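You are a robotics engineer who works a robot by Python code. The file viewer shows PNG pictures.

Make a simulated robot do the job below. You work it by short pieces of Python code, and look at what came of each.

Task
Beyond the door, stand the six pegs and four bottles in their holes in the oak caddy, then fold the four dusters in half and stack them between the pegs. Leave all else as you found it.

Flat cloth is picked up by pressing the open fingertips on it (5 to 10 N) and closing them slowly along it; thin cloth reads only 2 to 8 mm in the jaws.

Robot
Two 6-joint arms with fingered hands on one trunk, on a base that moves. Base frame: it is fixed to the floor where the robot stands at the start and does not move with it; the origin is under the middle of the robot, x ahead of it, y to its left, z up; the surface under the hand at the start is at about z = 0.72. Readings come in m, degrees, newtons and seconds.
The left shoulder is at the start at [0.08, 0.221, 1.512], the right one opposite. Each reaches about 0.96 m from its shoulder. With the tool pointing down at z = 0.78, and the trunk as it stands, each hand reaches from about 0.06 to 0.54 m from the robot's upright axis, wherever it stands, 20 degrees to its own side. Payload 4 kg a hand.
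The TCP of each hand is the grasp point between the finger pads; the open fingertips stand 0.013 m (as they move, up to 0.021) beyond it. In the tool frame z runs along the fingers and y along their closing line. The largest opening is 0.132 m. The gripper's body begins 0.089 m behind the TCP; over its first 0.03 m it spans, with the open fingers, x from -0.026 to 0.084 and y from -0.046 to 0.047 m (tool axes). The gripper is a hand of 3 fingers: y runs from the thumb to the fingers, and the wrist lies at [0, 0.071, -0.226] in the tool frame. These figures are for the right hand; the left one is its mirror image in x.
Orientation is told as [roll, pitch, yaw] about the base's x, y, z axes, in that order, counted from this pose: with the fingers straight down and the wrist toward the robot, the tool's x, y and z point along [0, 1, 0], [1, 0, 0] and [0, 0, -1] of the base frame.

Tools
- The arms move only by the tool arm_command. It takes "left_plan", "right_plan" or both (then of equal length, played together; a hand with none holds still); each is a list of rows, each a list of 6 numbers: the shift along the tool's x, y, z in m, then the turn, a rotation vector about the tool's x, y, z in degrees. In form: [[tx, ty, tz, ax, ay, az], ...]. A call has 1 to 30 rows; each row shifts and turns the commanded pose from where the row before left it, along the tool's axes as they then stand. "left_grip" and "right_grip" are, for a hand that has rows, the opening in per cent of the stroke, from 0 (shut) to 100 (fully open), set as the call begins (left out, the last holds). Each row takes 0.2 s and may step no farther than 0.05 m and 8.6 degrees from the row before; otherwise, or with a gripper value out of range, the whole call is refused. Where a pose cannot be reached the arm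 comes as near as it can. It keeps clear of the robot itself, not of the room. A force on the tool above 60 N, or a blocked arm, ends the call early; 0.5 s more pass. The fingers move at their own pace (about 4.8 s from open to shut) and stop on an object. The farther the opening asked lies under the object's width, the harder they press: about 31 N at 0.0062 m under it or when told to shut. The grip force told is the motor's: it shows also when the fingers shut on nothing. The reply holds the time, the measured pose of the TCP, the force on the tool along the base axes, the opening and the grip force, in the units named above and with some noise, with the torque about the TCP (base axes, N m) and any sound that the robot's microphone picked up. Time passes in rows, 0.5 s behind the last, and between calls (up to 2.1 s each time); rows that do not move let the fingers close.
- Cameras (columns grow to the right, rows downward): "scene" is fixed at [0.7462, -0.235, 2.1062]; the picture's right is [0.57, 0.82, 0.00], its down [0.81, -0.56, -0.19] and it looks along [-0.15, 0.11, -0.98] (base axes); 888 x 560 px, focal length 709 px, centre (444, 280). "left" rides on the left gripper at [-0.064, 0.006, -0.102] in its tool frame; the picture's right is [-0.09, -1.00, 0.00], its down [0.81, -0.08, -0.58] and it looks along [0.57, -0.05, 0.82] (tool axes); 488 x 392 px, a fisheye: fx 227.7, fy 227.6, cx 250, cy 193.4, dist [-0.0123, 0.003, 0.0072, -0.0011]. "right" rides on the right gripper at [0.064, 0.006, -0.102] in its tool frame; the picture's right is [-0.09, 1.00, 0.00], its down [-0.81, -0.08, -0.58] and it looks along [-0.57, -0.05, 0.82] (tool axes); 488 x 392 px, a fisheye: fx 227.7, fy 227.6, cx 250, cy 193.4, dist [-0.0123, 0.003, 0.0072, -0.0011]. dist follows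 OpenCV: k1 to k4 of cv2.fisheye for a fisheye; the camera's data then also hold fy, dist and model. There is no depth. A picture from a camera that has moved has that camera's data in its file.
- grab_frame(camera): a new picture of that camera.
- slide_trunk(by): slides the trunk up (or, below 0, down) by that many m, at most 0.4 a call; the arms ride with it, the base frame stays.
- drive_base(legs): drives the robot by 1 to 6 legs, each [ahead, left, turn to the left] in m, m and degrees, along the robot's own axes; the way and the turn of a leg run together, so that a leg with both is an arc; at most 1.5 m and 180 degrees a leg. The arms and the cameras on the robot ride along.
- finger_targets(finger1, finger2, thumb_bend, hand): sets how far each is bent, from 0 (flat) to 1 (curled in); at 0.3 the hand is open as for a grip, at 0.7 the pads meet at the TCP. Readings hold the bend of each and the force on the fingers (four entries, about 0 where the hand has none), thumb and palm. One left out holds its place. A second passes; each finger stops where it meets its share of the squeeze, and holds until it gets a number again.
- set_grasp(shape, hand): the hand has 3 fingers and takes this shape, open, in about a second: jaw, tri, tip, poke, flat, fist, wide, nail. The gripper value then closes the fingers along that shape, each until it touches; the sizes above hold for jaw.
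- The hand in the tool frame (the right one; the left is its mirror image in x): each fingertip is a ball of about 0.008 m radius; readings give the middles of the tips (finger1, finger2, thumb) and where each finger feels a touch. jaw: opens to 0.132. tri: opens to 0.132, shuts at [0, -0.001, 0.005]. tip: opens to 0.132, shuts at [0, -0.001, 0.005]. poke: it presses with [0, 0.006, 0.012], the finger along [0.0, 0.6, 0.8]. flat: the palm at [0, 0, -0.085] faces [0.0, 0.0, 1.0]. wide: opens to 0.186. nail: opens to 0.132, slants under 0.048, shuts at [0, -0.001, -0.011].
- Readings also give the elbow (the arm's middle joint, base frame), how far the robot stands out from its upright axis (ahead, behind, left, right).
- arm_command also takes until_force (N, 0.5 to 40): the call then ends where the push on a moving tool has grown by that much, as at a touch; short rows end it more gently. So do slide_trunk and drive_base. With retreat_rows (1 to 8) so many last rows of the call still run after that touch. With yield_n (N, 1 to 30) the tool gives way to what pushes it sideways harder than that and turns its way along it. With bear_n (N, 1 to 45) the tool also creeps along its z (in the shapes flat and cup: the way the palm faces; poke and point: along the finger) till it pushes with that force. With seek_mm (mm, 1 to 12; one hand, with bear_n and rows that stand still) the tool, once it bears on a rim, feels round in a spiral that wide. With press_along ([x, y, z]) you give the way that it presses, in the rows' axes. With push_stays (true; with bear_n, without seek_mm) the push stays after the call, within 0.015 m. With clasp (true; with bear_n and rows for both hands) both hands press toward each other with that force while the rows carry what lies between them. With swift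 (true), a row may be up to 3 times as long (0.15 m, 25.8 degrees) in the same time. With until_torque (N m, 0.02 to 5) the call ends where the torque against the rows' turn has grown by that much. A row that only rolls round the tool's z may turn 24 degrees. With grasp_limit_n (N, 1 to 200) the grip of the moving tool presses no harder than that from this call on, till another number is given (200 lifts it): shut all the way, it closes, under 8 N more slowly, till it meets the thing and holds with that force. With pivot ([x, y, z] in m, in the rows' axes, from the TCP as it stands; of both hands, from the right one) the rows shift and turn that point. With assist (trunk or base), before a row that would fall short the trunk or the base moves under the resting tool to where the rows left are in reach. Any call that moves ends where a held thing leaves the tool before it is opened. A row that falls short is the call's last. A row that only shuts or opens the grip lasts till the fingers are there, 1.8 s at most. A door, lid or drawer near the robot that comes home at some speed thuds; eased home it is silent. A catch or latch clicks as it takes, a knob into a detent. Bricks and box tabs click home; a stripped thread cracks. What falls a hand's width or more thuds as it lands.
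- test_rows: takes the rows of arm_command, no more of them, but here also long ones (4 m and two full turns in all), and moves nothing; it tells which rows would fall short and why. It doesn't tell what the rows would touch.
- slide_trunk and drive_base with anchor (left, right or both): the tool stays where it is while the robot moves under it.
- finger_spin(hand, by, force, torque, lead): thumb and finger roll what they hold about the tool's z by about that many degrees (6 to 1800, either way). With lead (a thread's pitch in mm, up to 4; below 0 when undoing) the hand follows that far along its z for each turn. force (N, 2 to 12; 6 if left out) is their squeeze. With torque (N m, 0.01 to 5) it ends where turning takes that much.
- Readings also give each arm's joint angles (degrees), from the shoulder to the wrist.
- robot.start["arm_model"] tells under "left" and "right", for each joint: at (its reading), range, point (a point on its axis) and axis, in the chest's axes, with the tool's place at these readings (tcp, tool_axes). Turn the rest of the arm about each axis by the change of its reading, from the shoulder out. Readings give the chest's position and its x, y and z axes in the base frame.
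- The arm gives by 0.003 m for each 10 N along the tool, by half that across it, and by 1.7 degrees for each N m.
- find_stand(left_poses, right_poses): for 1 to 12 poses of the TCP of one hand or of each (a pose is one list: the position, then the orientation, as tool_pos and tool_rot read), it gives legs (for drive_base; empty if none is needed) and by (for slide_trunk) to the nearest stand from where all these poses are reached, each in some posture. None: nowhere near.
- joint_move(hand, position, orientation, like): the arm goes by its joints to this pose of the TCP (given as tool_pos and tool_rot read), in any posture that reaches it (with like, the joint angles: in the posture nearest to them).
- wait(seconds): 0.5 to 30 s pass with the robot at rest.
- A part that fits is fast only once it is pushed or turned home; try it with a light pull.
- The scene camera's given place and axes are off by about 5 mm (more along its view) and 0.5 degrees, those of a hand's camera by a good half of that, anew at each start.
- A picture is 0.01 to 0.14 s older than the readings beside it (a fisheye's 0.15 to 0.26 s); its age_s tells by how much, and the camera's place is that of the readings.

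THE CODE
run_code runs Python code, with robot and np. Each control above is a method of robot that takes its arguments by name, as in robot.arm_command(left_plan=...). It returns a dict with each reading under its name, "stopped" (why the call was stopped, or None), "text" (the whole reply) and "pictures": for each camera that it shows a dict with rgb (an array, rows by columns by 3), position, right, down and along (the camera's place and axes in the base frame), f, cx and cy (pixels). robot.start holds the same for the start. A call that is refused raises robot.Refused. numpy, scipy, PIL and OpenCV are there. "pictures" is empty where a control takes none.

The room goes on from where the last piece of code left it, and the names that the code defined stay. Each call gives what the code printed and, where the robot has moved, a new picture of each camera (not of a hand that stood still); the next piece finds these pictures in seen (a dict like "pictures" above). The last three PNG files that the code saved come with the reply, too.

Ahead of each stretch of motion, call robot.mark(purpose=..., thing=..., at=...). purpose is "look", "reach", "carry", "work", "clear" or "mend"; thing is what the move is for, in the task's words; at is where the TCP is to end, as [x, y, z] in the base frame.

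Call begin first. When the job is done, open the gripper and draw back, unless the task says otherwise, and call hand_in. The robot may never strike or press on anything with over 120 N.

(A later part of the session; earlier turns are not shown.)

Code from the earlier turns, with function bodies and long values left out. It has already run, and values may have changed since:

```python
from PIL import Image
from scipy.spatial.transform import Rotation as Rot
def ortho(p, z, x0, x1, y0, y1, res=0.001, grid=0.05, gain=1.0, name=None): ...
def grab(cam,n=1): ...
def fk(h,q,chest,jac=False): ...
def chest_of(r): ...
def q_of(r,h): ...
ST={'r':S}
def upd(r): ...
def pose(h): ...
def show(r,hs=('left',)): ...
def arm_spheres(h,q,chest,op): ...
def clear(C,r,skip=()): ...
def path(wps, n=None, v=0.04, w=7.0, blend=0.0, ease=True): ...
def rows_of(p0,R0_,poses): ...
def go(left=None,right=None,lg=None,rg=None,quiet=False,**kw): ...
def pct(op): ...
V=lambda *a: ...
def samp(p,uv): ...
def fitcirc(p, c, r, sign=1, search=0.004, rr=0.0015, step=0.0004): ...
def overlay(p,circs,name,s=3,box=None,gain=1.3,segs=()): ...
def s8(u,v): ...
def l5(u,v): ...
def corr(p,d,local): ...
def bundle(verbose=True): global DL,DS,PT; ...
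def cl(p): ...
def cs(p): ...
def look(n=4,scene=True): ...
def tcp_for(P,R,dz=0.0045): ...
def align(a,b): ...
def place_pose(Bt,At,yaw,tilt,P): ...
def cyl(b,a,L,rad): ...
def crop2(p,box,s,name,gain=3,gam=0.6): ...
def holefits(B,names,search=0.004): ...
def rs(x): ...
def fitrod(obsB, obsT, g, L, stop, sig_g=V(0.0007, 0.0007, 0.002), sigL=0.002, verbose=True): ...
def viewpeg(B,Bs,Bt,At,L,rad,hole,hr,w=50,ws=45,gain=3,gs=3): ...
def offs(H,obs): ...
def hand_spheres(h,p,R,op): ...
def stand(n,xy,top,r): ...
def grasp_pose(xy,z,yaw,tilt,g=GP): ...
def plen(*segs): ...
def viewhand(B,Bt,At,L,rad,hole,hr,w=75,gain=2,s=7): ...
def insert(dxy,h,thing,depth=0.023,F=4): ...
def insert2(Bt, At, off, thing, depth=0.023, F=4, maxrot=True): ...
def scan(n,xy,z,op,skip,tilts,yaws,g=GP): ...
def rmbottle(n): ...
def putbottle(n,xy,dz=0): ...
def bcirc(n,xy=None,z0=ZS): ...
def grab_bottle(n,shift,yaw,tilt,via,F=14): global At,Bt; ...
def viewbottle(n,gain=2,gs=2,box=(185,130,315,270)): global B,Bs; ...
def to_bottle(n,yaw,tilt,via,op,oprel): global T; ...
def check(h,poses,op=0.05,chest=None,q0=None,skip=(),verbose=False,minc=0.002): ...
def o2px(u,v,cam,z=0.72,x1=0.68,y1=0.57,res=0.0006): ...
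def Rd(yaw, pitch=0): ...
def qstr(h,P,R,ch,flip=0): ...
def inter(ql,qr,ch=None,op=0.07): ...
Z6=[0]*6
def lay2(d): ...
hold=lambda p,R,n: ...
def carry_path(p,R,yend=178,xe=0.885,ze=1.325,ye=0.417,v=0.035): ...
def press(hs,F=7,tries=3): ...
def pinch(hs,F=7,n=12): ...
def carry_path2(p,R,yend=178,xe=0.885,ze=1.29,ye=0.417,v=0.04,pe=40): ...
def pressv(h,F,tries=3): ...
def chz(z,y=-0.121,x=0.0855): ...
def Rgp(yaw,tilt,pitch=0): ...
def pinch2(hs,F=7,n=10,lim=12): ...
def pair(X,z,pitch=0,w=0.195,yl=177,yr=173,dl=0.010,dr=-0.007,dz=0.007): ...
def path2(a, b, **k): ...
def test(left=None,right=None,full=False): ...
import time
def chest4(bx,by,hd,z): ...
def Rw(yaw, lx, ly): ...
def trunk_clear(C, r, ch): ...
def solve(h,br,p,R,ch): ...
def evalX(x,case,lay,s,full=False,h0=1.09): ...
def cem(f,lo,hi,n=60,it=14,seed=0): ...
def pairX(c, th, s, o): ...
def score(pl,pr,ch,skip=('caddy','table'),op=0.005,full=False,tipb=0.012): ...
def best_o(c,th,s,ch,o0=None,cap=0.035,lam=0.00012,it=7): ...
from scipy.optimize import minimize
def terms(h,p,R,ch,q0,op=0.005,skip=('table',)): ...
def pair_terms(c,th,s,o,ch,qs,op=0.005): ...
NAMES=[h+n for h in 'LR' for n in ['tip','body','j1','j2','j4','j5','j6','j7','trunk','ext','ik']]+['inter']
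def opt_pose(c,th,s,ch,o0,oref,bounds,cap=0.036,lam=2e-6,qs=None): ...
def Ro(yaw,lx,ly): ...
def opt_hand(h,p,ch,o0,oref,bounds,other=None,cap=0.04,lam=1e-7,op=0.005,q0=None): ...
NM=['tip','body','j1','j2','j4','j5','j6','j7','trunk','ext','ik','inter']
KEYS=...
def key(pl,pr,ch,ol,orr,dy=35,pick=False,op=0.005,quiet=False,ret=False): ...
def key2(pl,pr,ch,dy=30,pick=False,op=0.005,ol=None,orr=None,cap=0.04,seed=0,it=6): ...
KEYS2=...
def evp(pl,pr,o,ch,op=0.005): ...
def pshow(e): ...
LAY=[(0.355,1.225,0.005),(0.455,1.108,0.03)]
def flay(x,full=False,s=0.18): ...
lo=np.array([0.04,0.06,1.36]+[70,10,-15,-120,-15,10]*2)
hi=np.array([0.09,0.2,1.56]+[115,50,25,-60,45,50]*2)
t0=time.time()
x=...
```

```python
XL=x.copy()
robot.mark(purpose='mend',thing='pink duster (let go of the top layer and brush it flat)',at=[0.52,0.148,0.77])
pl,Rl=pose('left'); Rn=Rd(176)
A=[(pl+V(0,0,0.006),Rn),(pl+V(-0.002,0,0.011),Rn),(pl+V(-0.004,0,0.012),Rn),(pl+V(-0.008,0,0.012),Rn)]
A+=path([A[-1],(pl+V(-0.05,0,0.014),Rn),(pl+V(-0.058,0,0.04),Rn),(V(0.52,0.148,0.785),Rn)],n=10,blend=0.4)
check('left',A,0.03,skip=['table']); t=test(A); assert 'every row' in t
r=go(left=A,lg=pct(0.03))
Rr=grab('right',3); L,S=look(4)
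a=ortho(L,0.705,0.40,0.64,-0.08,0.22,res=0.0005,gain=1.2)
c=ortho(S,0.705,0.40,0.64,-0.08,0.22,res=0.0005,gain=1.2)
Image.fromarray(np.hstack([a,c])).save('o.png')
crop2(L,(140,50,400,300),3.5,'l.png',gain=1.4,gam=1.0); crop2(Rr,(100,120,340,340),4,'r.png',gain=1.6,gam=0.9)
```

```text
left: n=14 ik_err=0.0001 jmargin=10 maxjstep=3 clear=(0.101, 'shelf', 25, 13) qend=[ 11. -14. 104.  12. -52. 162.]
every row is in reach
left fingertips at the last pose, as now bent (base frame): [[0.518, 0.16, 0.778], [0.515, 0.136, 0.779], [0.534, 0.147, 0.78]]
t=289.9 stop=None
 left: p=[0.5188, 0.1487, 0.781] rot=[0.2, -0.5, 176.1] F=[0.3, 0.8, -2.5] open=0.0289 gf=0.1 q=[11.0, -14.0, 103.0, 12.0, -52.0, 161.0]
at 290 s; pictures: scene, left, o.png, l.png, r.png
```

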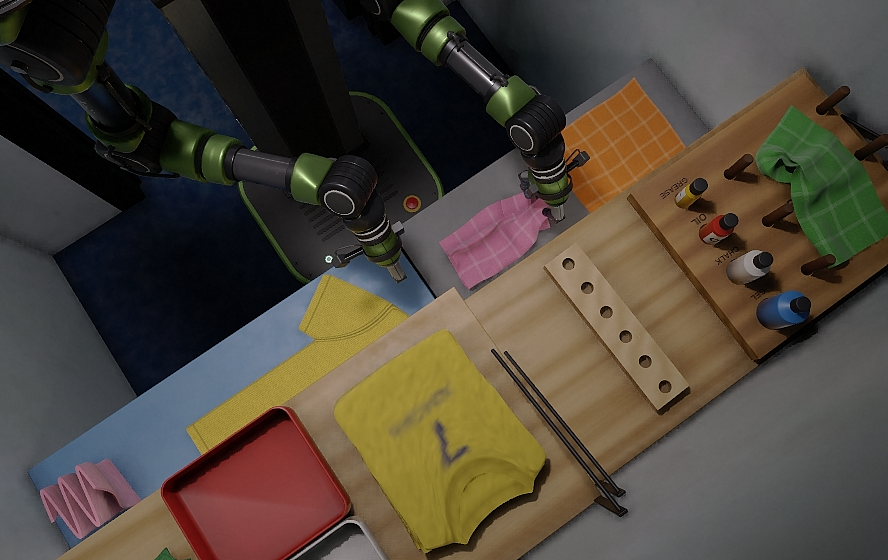

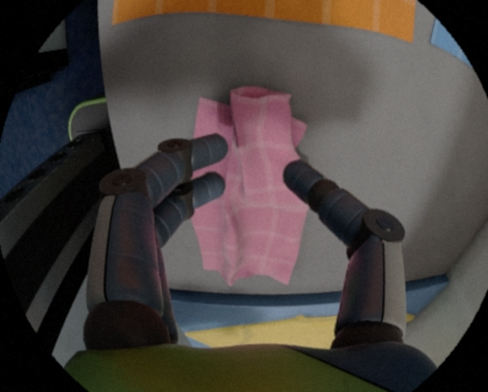

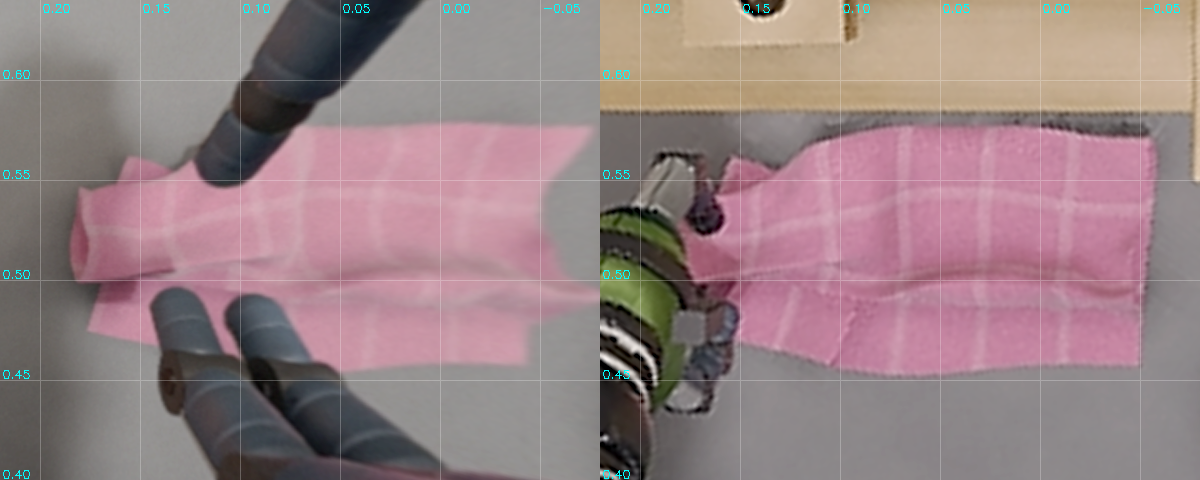

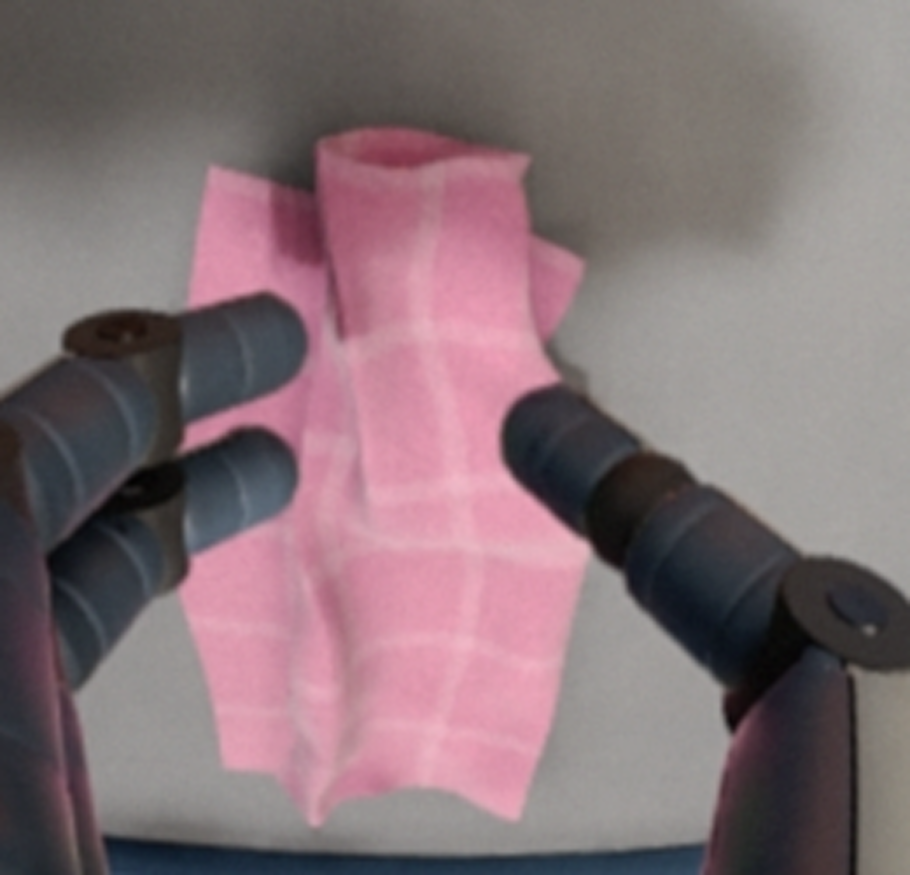

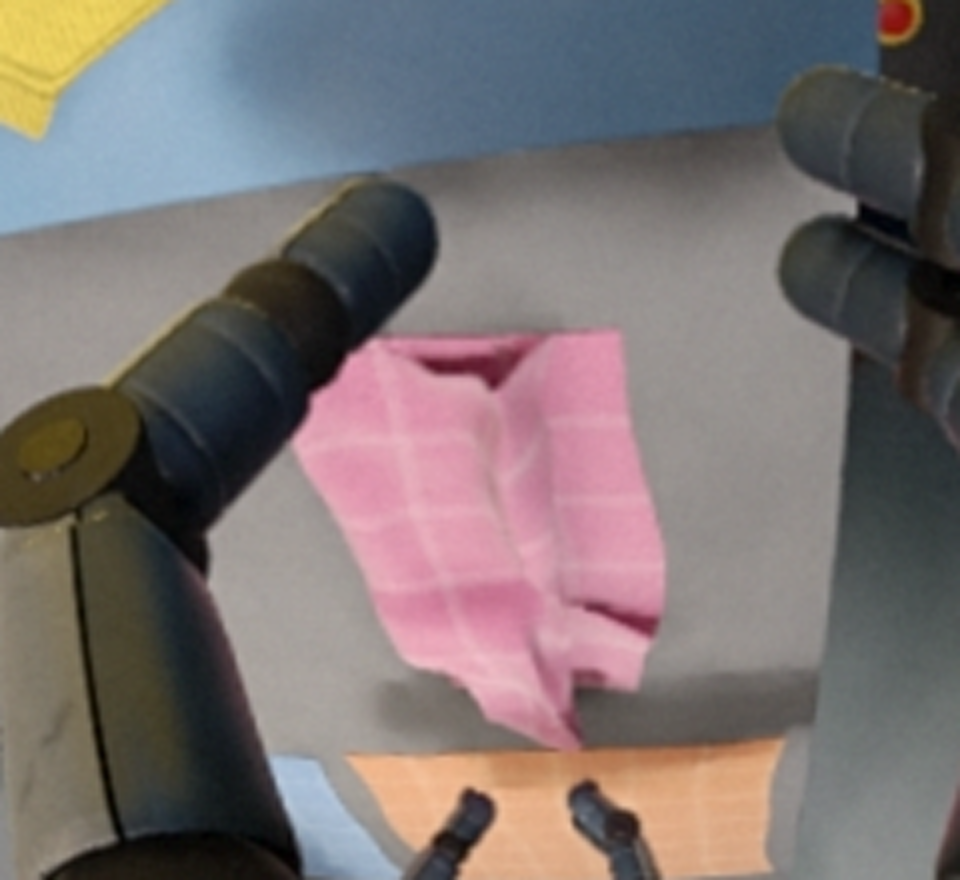

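```python
robot.mark(purpose='mend',thing='pink duster (open it flat to take it by its middle line)',at=[0.507,0.154,0.72])
pl,Rl=pose('left'); pr,Rr_=pose('right')
a=[(pl,Rl),(V(0.511,0.153,0.765),Rd(176)),(V(0.507,0.154,0.745),Rd(176)),(V(0.507,0.154,0.7195),Rd(176))]
b=[(pr,Rr_),(V(0.49,-0.05,0.775),Rd(178)),(V(0.497,-0.03,0.747),Rd(178)),(V(0.497,-0.03,0.7195),Rd(178))]
A,B=path2(a,b,v=0.025,blend=0.5)
q1=check('left',A,0.03,skip=['table']); q2=check('right',B,0.04,skip=['table']); inter(q1,q2,op=0.04)
a2=[A[-1],(V(0.53,0.154,0.755),Rd(176,4)),(V(0.575,0.154,0.765),Rd(175,8)),(V(0.62,0.153,0.747),Rd(174,8)),(V(0.648,0.152,0.725),Rd(174,6))]
b2=[B[-1],(V(0.53,-0.031,0.762),Rd(178,4)),(V(0.58,-0.032,0.777),Rd(178,10)),(V(0.63,-0.032,0.756),Rd(178,12)),(V(0.658,-0.032,0.726),Rd(178,12))]
A2,B2=path2(a2,b2,v=0.02)
q3=check('left',A2,0.01,skip=['table'],q0=q1[-1]); q4=check('right',B2,0.01,skip=['table'],q0=q2[-1]); inter(q3,q4,op=0.02)
t=test(A+A2,B+B2); assert 'every row' in t
r=go(left=A,right=B,rg=pct(0.036))
Rr=grab('right',3); L=look(3,False)
crop2(L,(140,50,400,300),3,'l.png',gain=1.4,gam=1.0); crop2(Rr,(100,50,360,300),3,'r.png',gain=1.6,gam=0.9)
```

```text
left: n=9 ik_err=0.0001 jmargin=11 maxjstep=4 clear=(0.105, 'shelf', 25, 0) qend=[ 12. -13.  92.  16. -41. 156.]
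right: n=9 ik_err=0.0000 jmargin=12 maxjstep=6 clear=(0.128, 'shelf', 25, 3) qend=[-50.   7.  71. 143.  57.  67.]
between arms 0.081
left: n=12 ik_err=0.0000 jmargin=16 maxjstep=5 clear=(0.046, 'shelf', 34, 11) qend=[  9.   5.  73.  19. -34. 154.]
right: n=12 ik_err=0.0001 jmargin=21 maxjstep=8 clear=(0.062, 'shelf', 34, 11) qend=[-40.  24.  43. 124.  39.  78.]
between arms 0.081
every row is in reach
left fingertips at the last pose, as now bent (base frame): [[0.627, 0.166, 0.716], [0.624, 0.142, 0.717], [0.672, 0.149, 0.723]]
right fingertips at the last pose, as now bent (base frame): [[0.629, -0.043, 0.715], [0.63, -0.019, 0.714], [0.691, -0.034, 0.728]]
t=292.1 stop=None
 left: p=[0.5068, 0.1543, 0.7196] rot=[0.1, 0.1, 176.1] F=[0.3, 1.5, -0.1] open=0.0289 gf=0.0 q=[13.0, -14.0, 93.0, 16.0, -41.0, 155.0]
 right: p=[0.4971, -0.0298, 0.7198] rot=[0.3, 0.2, 178.0] F=[-0.3, -0.2, -0.6] open=0.0343 gf=0.1 q=[-51.0, 7.0, 71.0, 142.0, 57.0, 67.0]
at 292 s; pictures: scene, right, left, l.png, r.png
```

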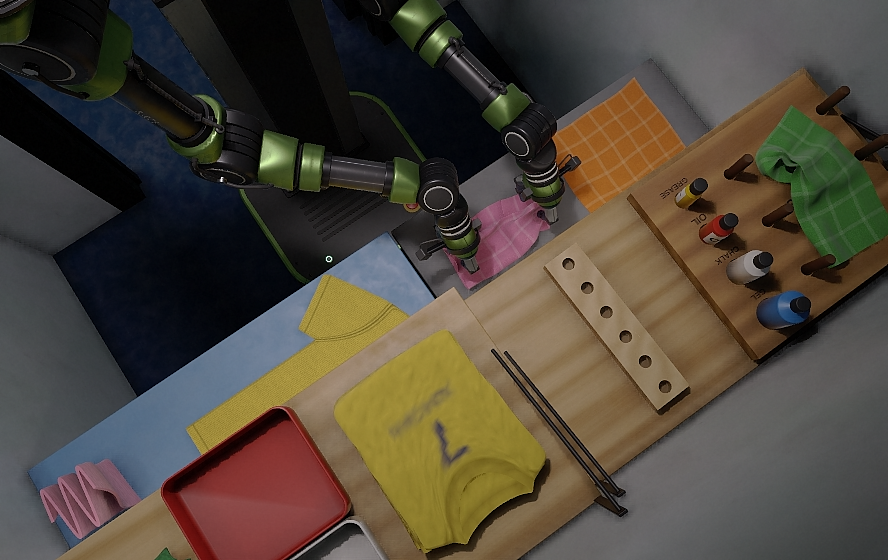

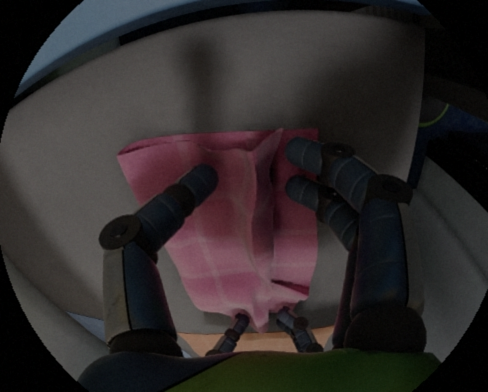

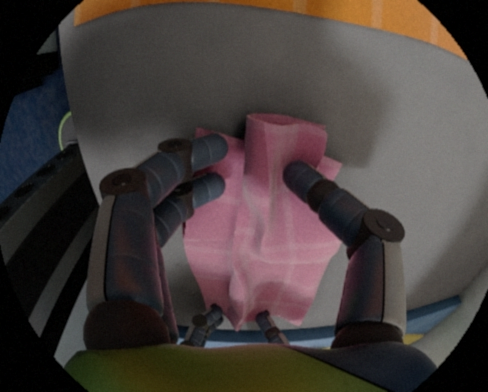

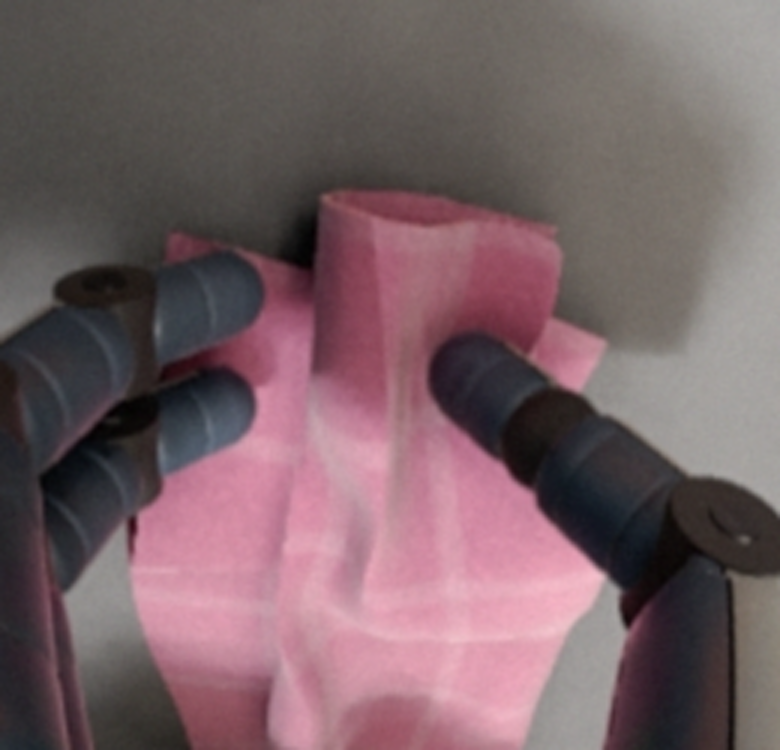

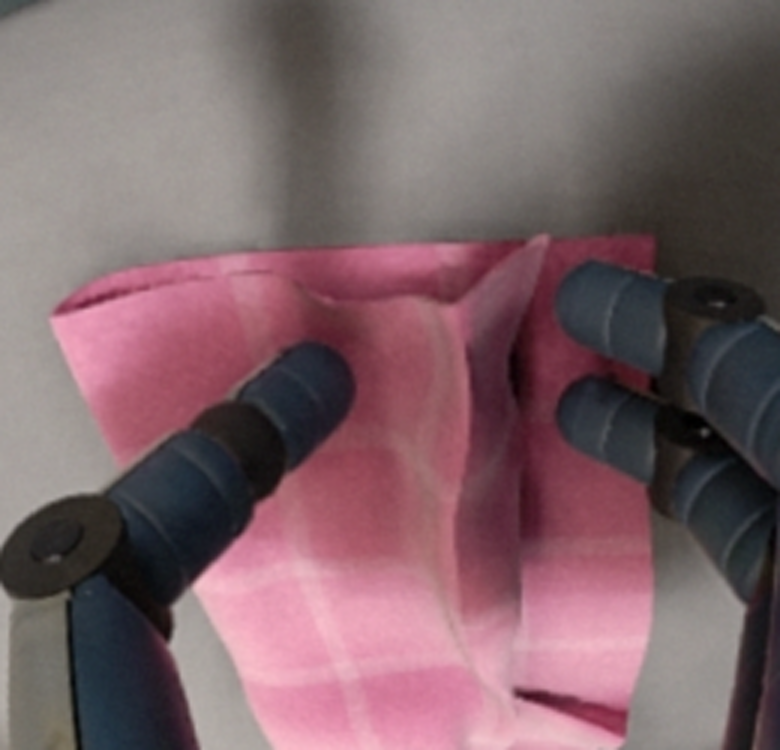

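```python
r=upd(robot.arm_command(left_plan=[[0,0,0.002,0,0,0]]+[Z6]*5,right_plan=[[0,0,0.002,0,0,0]]+[Z6]*5,left_grip=0,right_grip=0,grasp_limit_n=14)); show(r,['left','right'])
print(r['left_fingertips'],r['right_fingertips'])
Rr=grab('right',3); L=look(3,False)
crop2(L,(140,50,400,300),3,'l.png',gain=1.4,gam=1.0); crop2(Rr,(100,50,360,300),3,'r.png',gain=1.6,gam=0.9)
```

```text
t=293.9 stop=None
 left: p=[0.507, 0.1538, 0.7183] rot=[0.0, 0.2, 176.1] F=[1.2, 1.6, 2.1] open=0.0 gf=14.0 q=[12.0, -14.0, 92.0, 16.0, -41.0, 155.0]
 right: p=[0.497, -0.0304, 0.7173] rot=[0.3, 0.2, 178.0] F=[0.1, 0.3, 1.2] open=0.0 gf=14.6 q=[-51.0, 7.0, 71.0, 142.0, 57.0, 68.0]
[[-0.0125, 0.0047, 0.0075], [0.012, 0.0056, 0.0057], [-0.0005, -0.008, 0.0047]] [[0.0118, 0.0051, 0.0056], [-0.0123, 0.0048, 0.0065], [0.0004, -0.0088, 0.0056]]
at 294 s; pictures: scene, right, left, l.png, r.png
```

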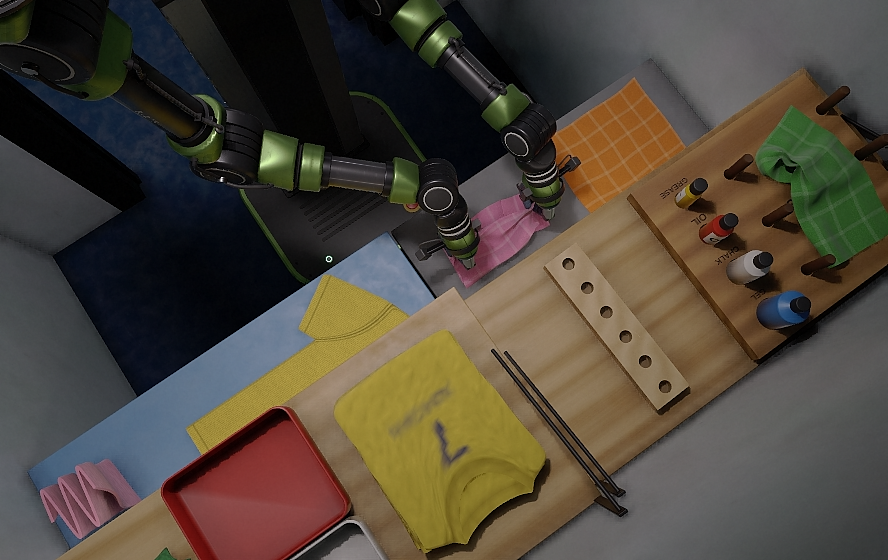

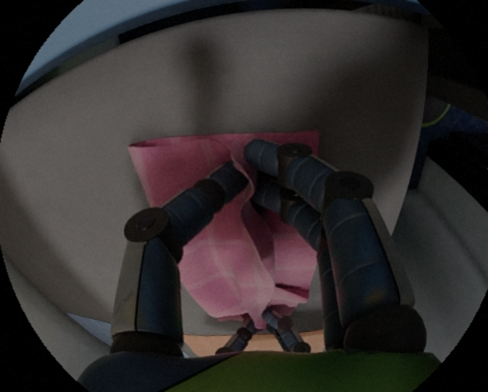

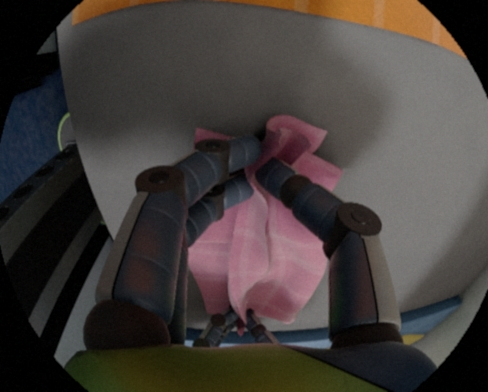

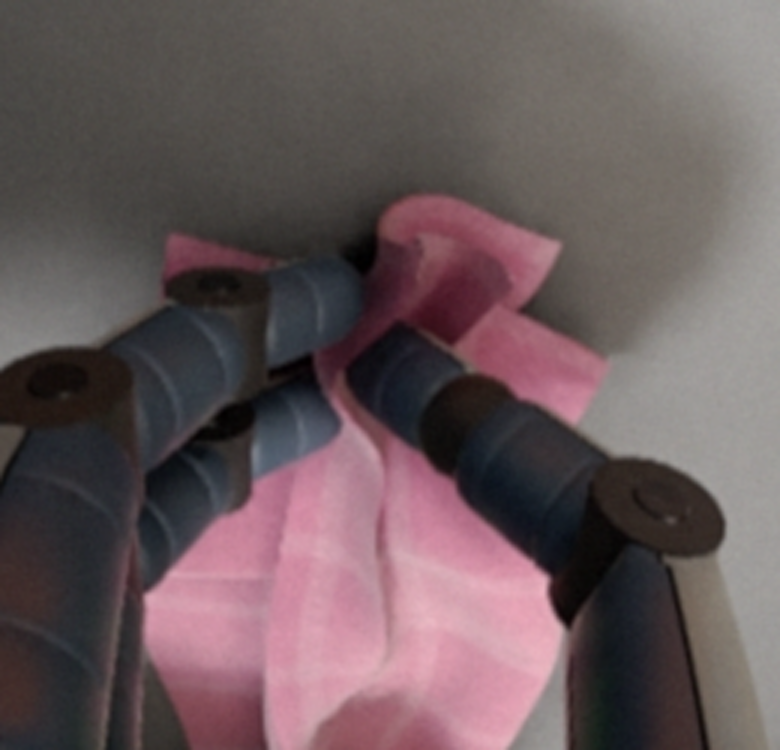

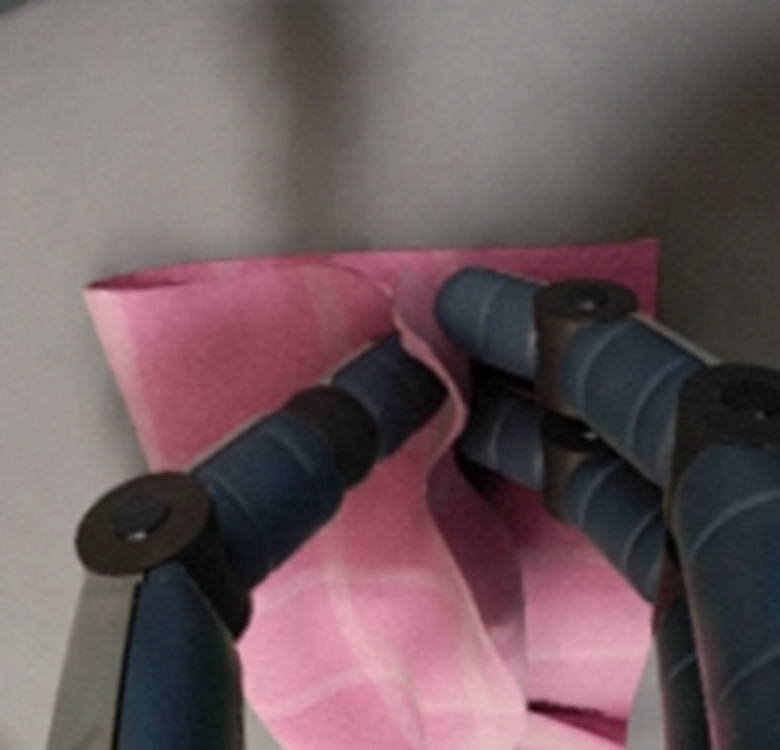

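```python
pl,Rl=pose('left'); pr,Rr_=pose('right')
a2=[(pl,Rl),(V(0.525,0.154,0.755),Rd(176,4)),(V(0.575,0.154,0.768),Rd(175,8)),(V(0.62,0.153,0.75),Rd(174,8)),(V(0.648,0.152,0.728),Rd(174,6))]
b2=[(pr,Rr_),(V(0.525,-0.031,0.762),Rd(178,4)),(V(0.58,-0.032,0.779),Rd(178,10)),(V(0.63,-0.032,0.758),Rd(178,12)),(V(0.658,-0.032,0.729),Rd(178,12))]
A2,B2=path2(a2,b2,v=0.02)
r=go(left=A2,right=B2)
Rr=grab('right',3); L,S=look(3)
a=ortho(L,0.703,0.42,0.72,-0.10,0.22,res=0.0006,gain=1.2)
b=ortho(Rr,0.703,0.42,0.72,-0.10,0.22,res=0.0006,gain=1.2)
c=ortho(S,0.703,0.42,0.72,-0.10,0.22,res=0.0006,gain=1.2)
Image.fromarray(np.hstack([a,b,c])).save('o.png')
crop2(L,(40,40,400,340),2.5,'l.png',gain=1.4,gam=1.0); crop2(Rr,(100,40,460,340),2.5,'r.png',gain=1.5,gam=0.9)
```

```text
t=297.1 stop=None
 left: p=[0.6475, 0.1521, 0.7266] rot=[0.0, 5.8, 173.8] F=[1.2, 1.2, -1.0] open=0.0 gf=13.5 q=[9.0, 4.0, 74.0, 19.0, -35.0, 154.0]
 right: p=[0.6584, -0.0315, 0.7285] rot=[-0.2, 11.8, 178.0] F=[-0.7, 0.0, -0.7] open=0.0 gf=14.1 q=[-40.0, 23.0, 46.0, 125.0, 40.0, 76.0]
at 297 s; pictures: scene, right, left, o.png, l.png, r.png
```

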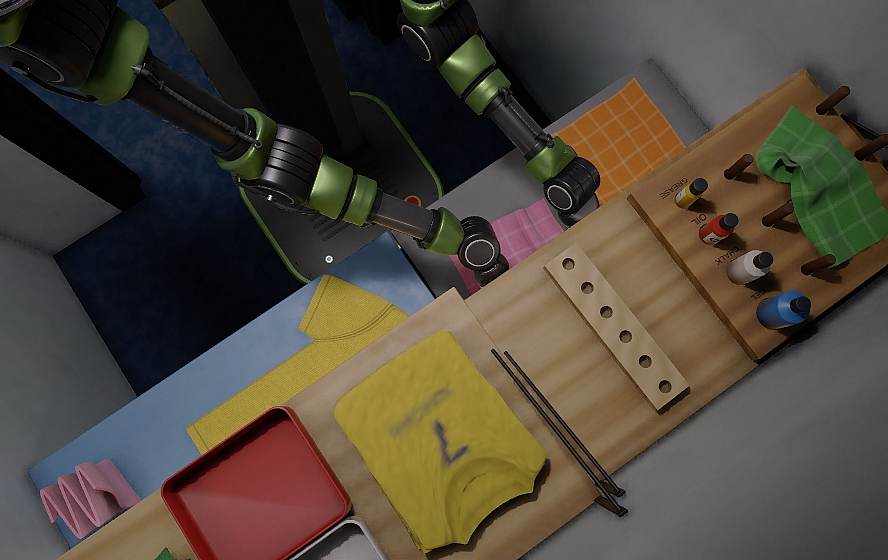

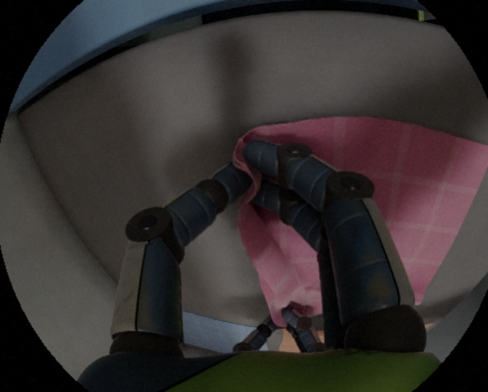

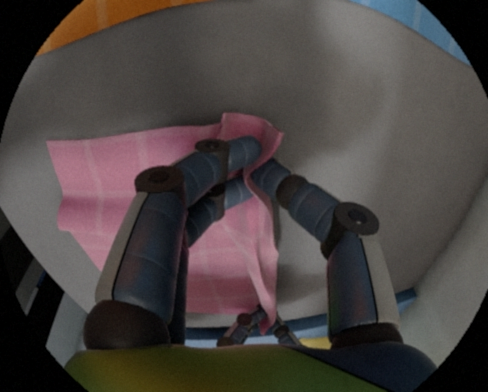

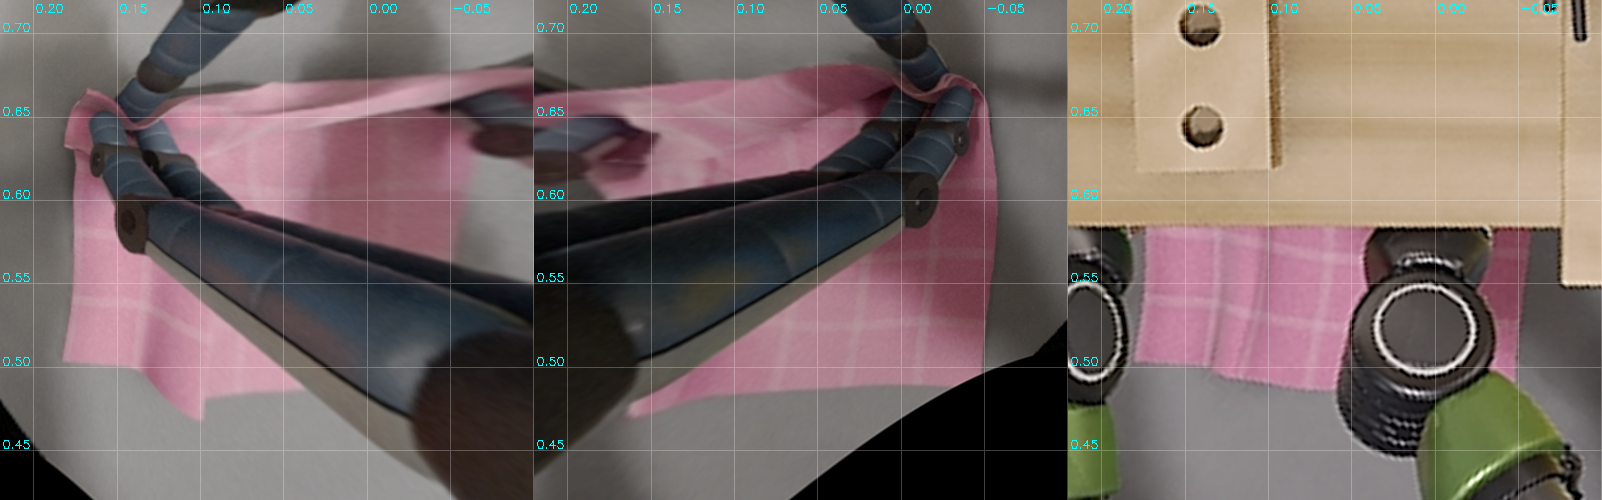

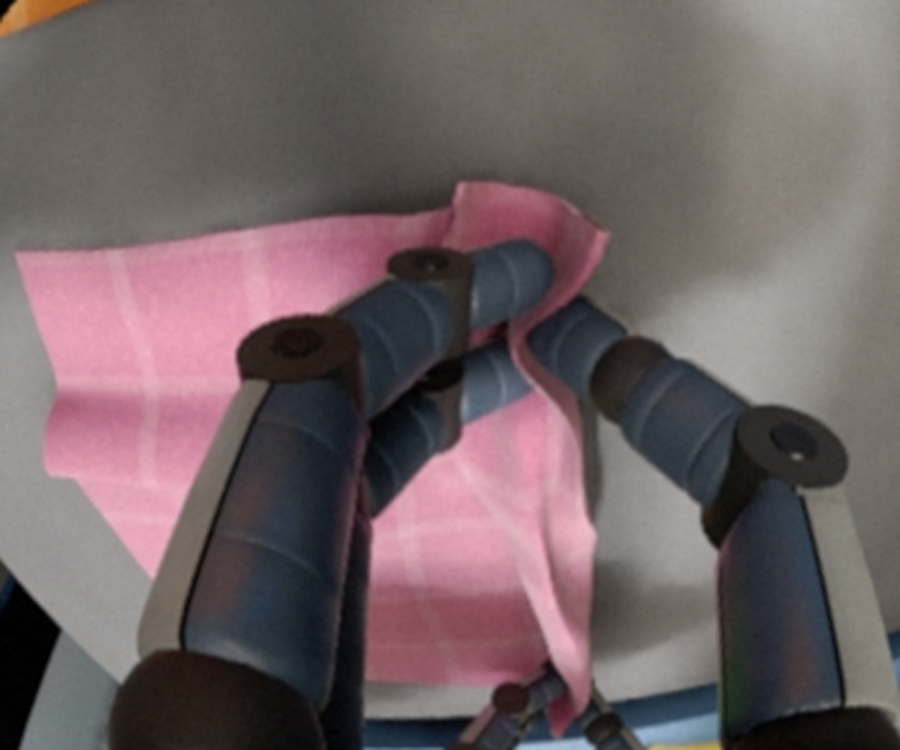

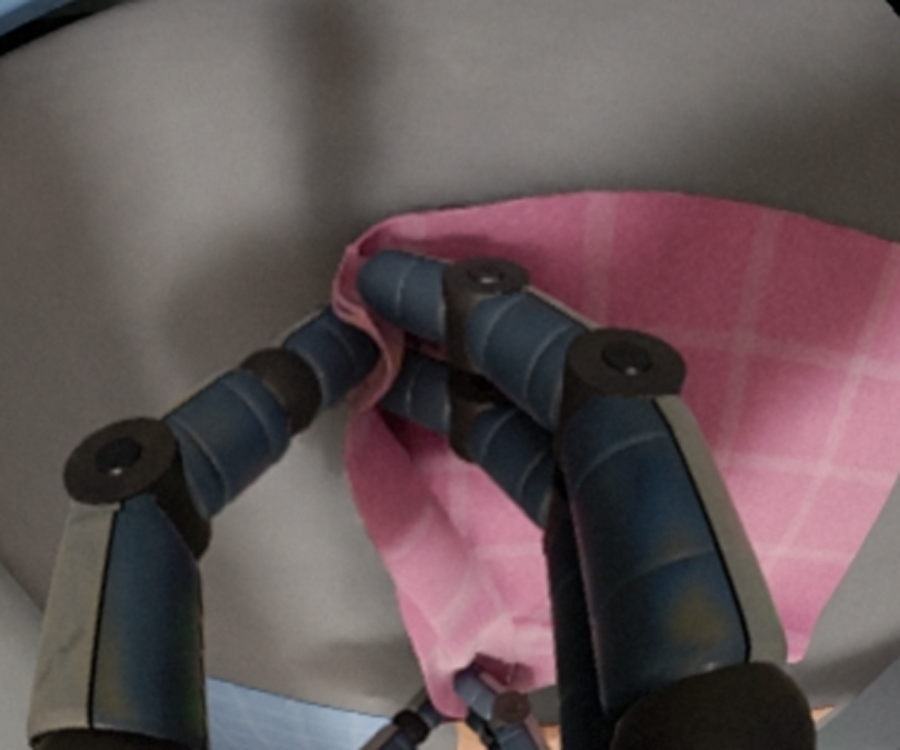

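```python
pl,Rl=pose('left'); pr,Rr_=pose('right'); ch=chest_of(ST['r'])
# release and draw back
A=hold(pl,Rl,4)+path([(pl,Rl),(pl+V(-0.003,0,0.028),Rd(173,8)),(V(0.60,0.135,0.785),Rd(170,8)),(V(0.535,0.105,0.80),Rd(165,2))],n=10,blend=0.5)
B=hold(pr,Rr_,4)+path([(pr,Rr_),(pr+V(-0.003,0,0.03),Rr_),(V(0.57,-0.09,0.80),Rd(178,14)),(V(0.43,-0.22,0.86),Rd(172,12))],n=10,blend=0.5)
q1=check('left',A,0.036,skip=['table']); q2=check('right',B,0.036,skip=['table']); inter(q1,q2,op=0.04); t=test(A,B)
# joint path of the wrist change
def jpath(h,qa,qb,ch,op=0.04,qo=None,n=21):
    w=(9,);dev=0;pa=fk(h,qa,ch)[0];pb=fk(h,qb,ch)[0];mi=9;zmin=9
    for s in np.linspace(0,1,n):
        q=qa+(qb-qa)*s; C,r=arm_spheres(h,q,ch,op); c=clear(C,r); p=fk(h,q,ch)[0]; zmin=min(zmin,p[2])
        u=np.clip((p-pa)@(pb-pa)/((pb-pa)@(pb-pa)),0,1); dev=max(dev,np.linalg.norm(p-pa-u*(pb-pa)))
        if c[0]<w[0]: w=(round(float(c[0]),3),c[1],c[2],round(float(s),2))
        if qo is not None:
            D,rr=arm_spheres('left' if h=='right' else 'right',qo,ch,op); mi=min(mi,(np.linalg.norm(C[:,None]-D[None],axis=2)-r[:,None]-rr[None]).min())
    print('clear',w,'dev',round(dev,3),'zmin',round(zmin,3),'inter',round(mi,3))
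for tp,o in [(V(0.45,-0.15,0.85),(0,30,10)),(V(0.46,-0.12,0.84),(-15,25,20)),(V(0.49,-0.10,0.82),(-10,20,10))]:
    qb=solve('right',0,tp,Ro(*o),ch); print(q2[-1].round(0),qb.round(0)); jpath('right',q2[-1],qb,ch,qo=q1[-1])
```

```text
left: n=14 ik_err=0.0000 jmargin=17 maxjstep=5 clear=(0.041, 'shelf', 34, 5) qend=[  5. -13. 105.  16. -53. 155.]
right: n=14 ik_err=0.0001 jmargin=24 maxjstep=13 clear=(0.05, 'shelf', 34, 4) qend=[-42. -28. 123. 138.  63.  58.]
between arms 0.085
every row is in reach
left fingertips at the last pose, as now bent (base frame): [[0.534, 0.117, 0.793], [0.526, 0.094, 0.793], [0.541, 0.103, 0.796]]
right fingertips at the last pose, as now bent (base frame): [[0.425, -0.232, 0.853], [0.427, -0.208, 0.853], [0.438, -0.221, 0.857]]
[-42. -28. 123. 138.  63.  58.] [ -33.  -16.  116.   14. -104.   32.]
clear (0.043, 'shelf', 23, 0.3) dev 0.229 zmin 0.85 inter 0.06
[-42. -28. 123. 138.  63.  58.] [-25. -13. 111.  32. -99.  35.]
clear (0.033, 'shelf', 23, 0.35) dev 0.209 zmin 0.84 inter 0.075
[-42. -28. 123. 138.  63.  58.] [ -31.   -2.   99.   24. -106.   41.]
clear (0.025, 'shelf', 23, 0.35) dev 0.213 zmin 0.82 inter 0.029
at 297 s; pictures: scene
```

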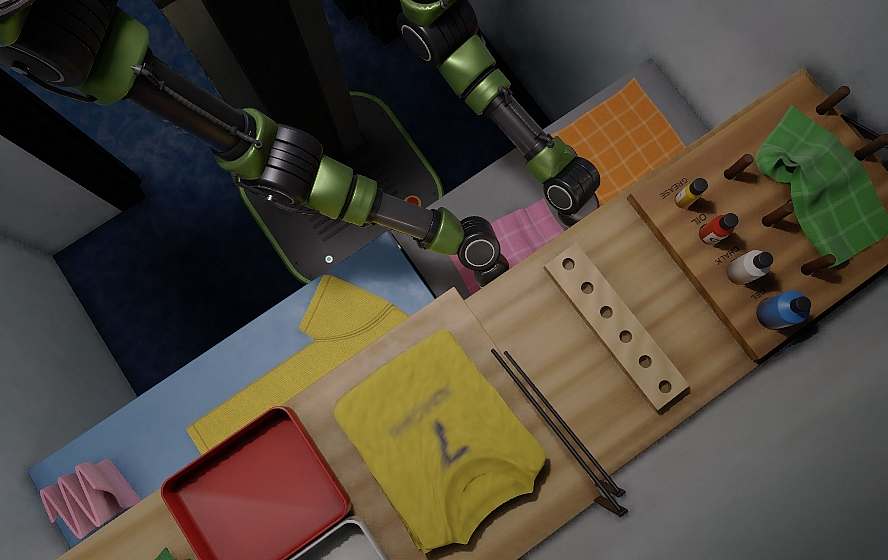

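```python
def ik_pos(h,p,w,ch,q0):
    q=np.r_[q0[:3],w].astype(float)
    for k in range(40):
        pp,RR,pts,J=fk(h,q,ch,True); e=p-pp
        if np.linalg.norm(e)<1e-5: break
        dq=np.linalg.lstsq(J[:3,:3],e,rcond=None)[0]; m=np.abs(dq).max()
        q[:3]+=np.degrees(dq*min(1,0.3/max(m,1e-9)))
    return q
def wrist_path(h,qa,ps,qb,ch,n,via=None):
    out=[];qs=[];q=qa.copy()
    Ps=path([(x,np.eye(3)) for x in ps],n=n,blend=1.0)
    wt=np.ones(n); wt[0]=wt[-1]=0.5; ss=np.cumsum(wt)/wt.sum()
    for (p,_),s in zip(Ps,ss):
        w=qa[3:]+(qb[3:]-qa[3:])*s
        q=ik_pos(h,p,w,ch,q); qs.append(q.copy()); out.append(fk(h,q,ch)[:2])
    return out,qs
A=hold(pl,Rl,4)+path([(pl,Rl),(pl+V(-0.003,0,0.028),Rd(173,8)),(V(0.60,0.15,0.785),Rd(170,8)),(V(0.54,0.16,0.79),Rd(168,2))],n=8,blend=0.5)
B=hold(pr,Rr_,4)+path([(pr,Rr_),(pr+V(-0.003,0,0.03),Rr_),(V(0.59,-0.07,0.79),Rd(174,14)),(V(0.53,-0.12,0.81),Rd(160,16))],n=8,blend=0.5)
q1=check('left',A,0.036,skip=['table']); q2=check('right',B,0.036,skip=['table']); inter(q1,q2,op=0.04); t=test(A,B)
tp=V(0.52,-0.06,0.78); qb=solve('right',0,tp,Ro(-8,6,3),ch); print(q2[-1].round(0),qb.round(0))
W,qw=wrist_path('right',q2[-1],[B[-1][0],V(0.50,-0.14,0.82),tp],qb,ch,26)
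rw=np.array(rows_of(*B[-1],W)); print(np.linalg.norm(rw[:,3:],axis=1).round(1))
for q in qw[::2]: print(q.round(0),clear(*arm_spheres('right',q,ch,0.04)),round(trunk_clear(*arm_spheres('right',q,ch,0.04),ch),3))
inter([q1[-1]]*len(qw),qw,op=0.04)
```

```text
left: n=12 ik_err=0.0000 jmargin=18 maxjstep=5 clear=(0.041, 'shelf', 34, 4) qend=[ 14. -11. 102.  21. -54. 147.]
right: n=12 ik_err=0.0001 jmargin=31 maxjstep=10 clear=(0.051, 'shelf', 34, 4) qend=[-47.  -3.  93. 126.  71.  77.]
between arms 0.085
every row is in reach
left fingertips at the last pose, as now bent (base frame): [[0.538, 0.172, 0.782], [0.532, 0.149, 0.783], [0.546, 0.158, 0.786]]
right fingertips at the last pose, as now bent (base frame): [[0.523, -0.131, 0.803], [0.531, -0.108, 0.804], [0.538, -0.123, 0.808]]
[-47.  -3.  93. 126.  71.  77.] [ -33.   16.   70.   26. -110.   43.]
[ 4.7  9.1  8.8  8.5  8.2  7.9  7.6  7.3  7.   6.8  6.7  6.7  6.7  6.8
  7.   7.2  7.5  7.7  8.   8.2  8.5  8.8  9.1  9.6 10.5  6. ]
[-48.  -5.  94. 124.  68.  76.] (np.float64(0.08908886410551797), 'table', 15) 0.061
[-50. -12.  98. 116.  53.  73.] (np.float64(0.087764014919822), 'table', 15) 0.06
[-49. -18.  99. 108.  39.  71.] (np.float64(0.08640311152320723), 'table', 15) 0.061
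[-46. -20.  99. 100.  24.  68.] (np.float64(0.08290847498882004), 'table', 15) 0.062
[-42. -22.  98.  92.  10.  65.] (np.float64(0.08008095517843683), 'table', 15) 0.063
[-37. -23.  98.  84.  -5.  63.] (np.float64(0.078826624463046), 'table', 15) 0.063
[-32. -22.  98.  76. -19.  60.] (np.float64(0.07778026011144024), 'table', 15) 0.062
[-28. -20.  98.  68. -34.  57.] (np.float64(0.07683339646747345), 'table', 15) 0.06
[-25. -17.  97.  60. -48.  54.] (np.float64(0.07585333481067746), 'table', 15) 0.059
[-24. -13.  96.  52. -63.  52.] (np.float64(0.07522538513439081), 'table', 15) 0.058
[-25.  -7.  93.  44. -77.  49.] (np.float64(0.07469038642079939), 'table', 15) 0.061
[-28.   1.  88.  36. -92.  46.] (np.float64(0.06819629277084116), 'table', 23) 0.078
[ -32.   12.   76.   28. -106.   44.] (np.float64(0.019299462652573922), 'shelf', 34) 0.118
between arms 0.112
at 297 s; pictures: scene
```

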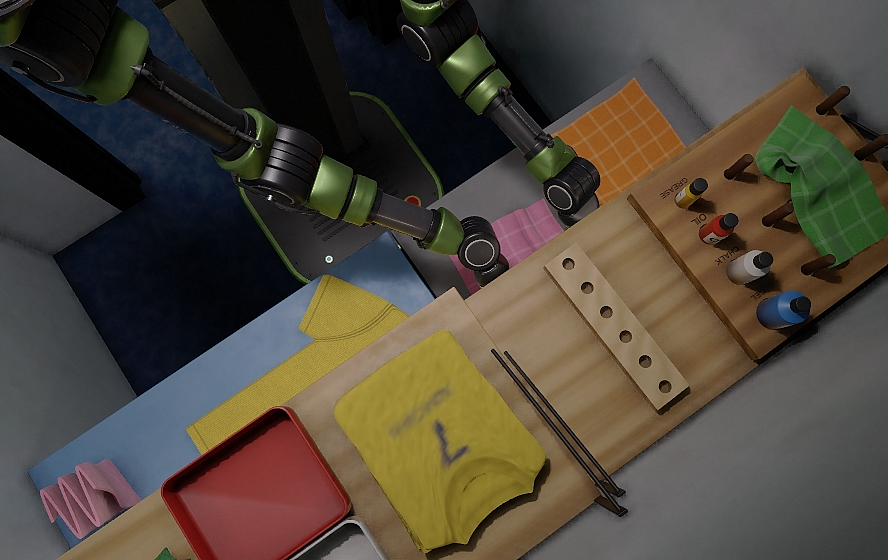

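```python
robot.mark(purpose='mend',thing='pink duster (let go, go to its near corners)',at=[0.535,0.155,0.716])
r=go(left=A,right=B,lg=pct(0.038),rg=pct(0.04))
ch=chest_of(ST['r']); qa=q_of(ST['r'],'right')
tp=V(0.505,-0.075,0.785); qb=solve('right',0,tp,Ro(-12,18,5),ch); print(qa.round(0),qb.round(0))
p0,R0,_=fk('right',qa,ch); print(p0-pose('right')[0], np.degrees(Rot.from_matrix(R0.T@pose('right')[1]).magnitude()))
W,qw=wrist_path('right',qa,[p0,V(0.50,-0.13,0.815),tp],qb,ch,27)
rw=rows_of(p0,R0,W); print(np.linalg.norm(np.array(rw)[:,3:],axis=1).round(1))
print(min(clear(*arm_spheres('right',q,ch,0.04)) for q in qw)); inter([q_of(ST['r'],'left')]*len(qw),qw,op=0.04)
print(robot.test_rows(right_plan=rw)['text'])
L,S=look(4)
a=ortho(L,0.703,0.42,0.72,-0.10,0.22,res=0.0006,gain=1.2)
c=ortho(S,0.703,0.42,0.72,-0.10,0.22,res=0.0006,gain=1.2)
Image.fromarray(np.hstack([a,c])).save('o.png')
```

```text
t=300.6 stop=None
 left: p=[0.54, 0.1594, 0.7894] rot=[0.1, 2.2, 167.9] F=[1.1, 0.7, -0.8] open=0.0382 gf=0.0 q=[15.0, -11.0, 102.0, 22.0, -54.0, 146.0]
 right: p=[0.53, -0.1205, 0.8101] rot=[-0.3, 16.1, 159.7] F=[-0.2, -0.8, -0.7] open=0.0402 gf=0.1 q=[-48.0, -3.0, 93.0, 126.0, 72.0, 77.0]
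[-48.  -3.  93. 126.  72.  77.] [ -34.    5.   86.   23. -101.   46.]
[-0.00237293  0.00103815  0.00106368] 159.94418475533035
[4.4 8.7 8.5 8.2 7.9 7.6 7.3 7.1 6.8 6.7 6.5 6.5 6.4 6.4 6.5 6.6 6.7 7.
 7.2 7.4 7.6 7.8 8.  8.2 8.4 8.7 4.6]
(np.float64(0.06431109719109207), 'table', 23)
between arms 0.136
every row is in reach
right fingertips at the last pose, as now bent (base frame): [[0.537, -0.07, 0.788], [0.532, -0.093, 0.785], [0.481, -0.069, 0.771]]
at 301 s; pictures: scene, right, left, o.png
```

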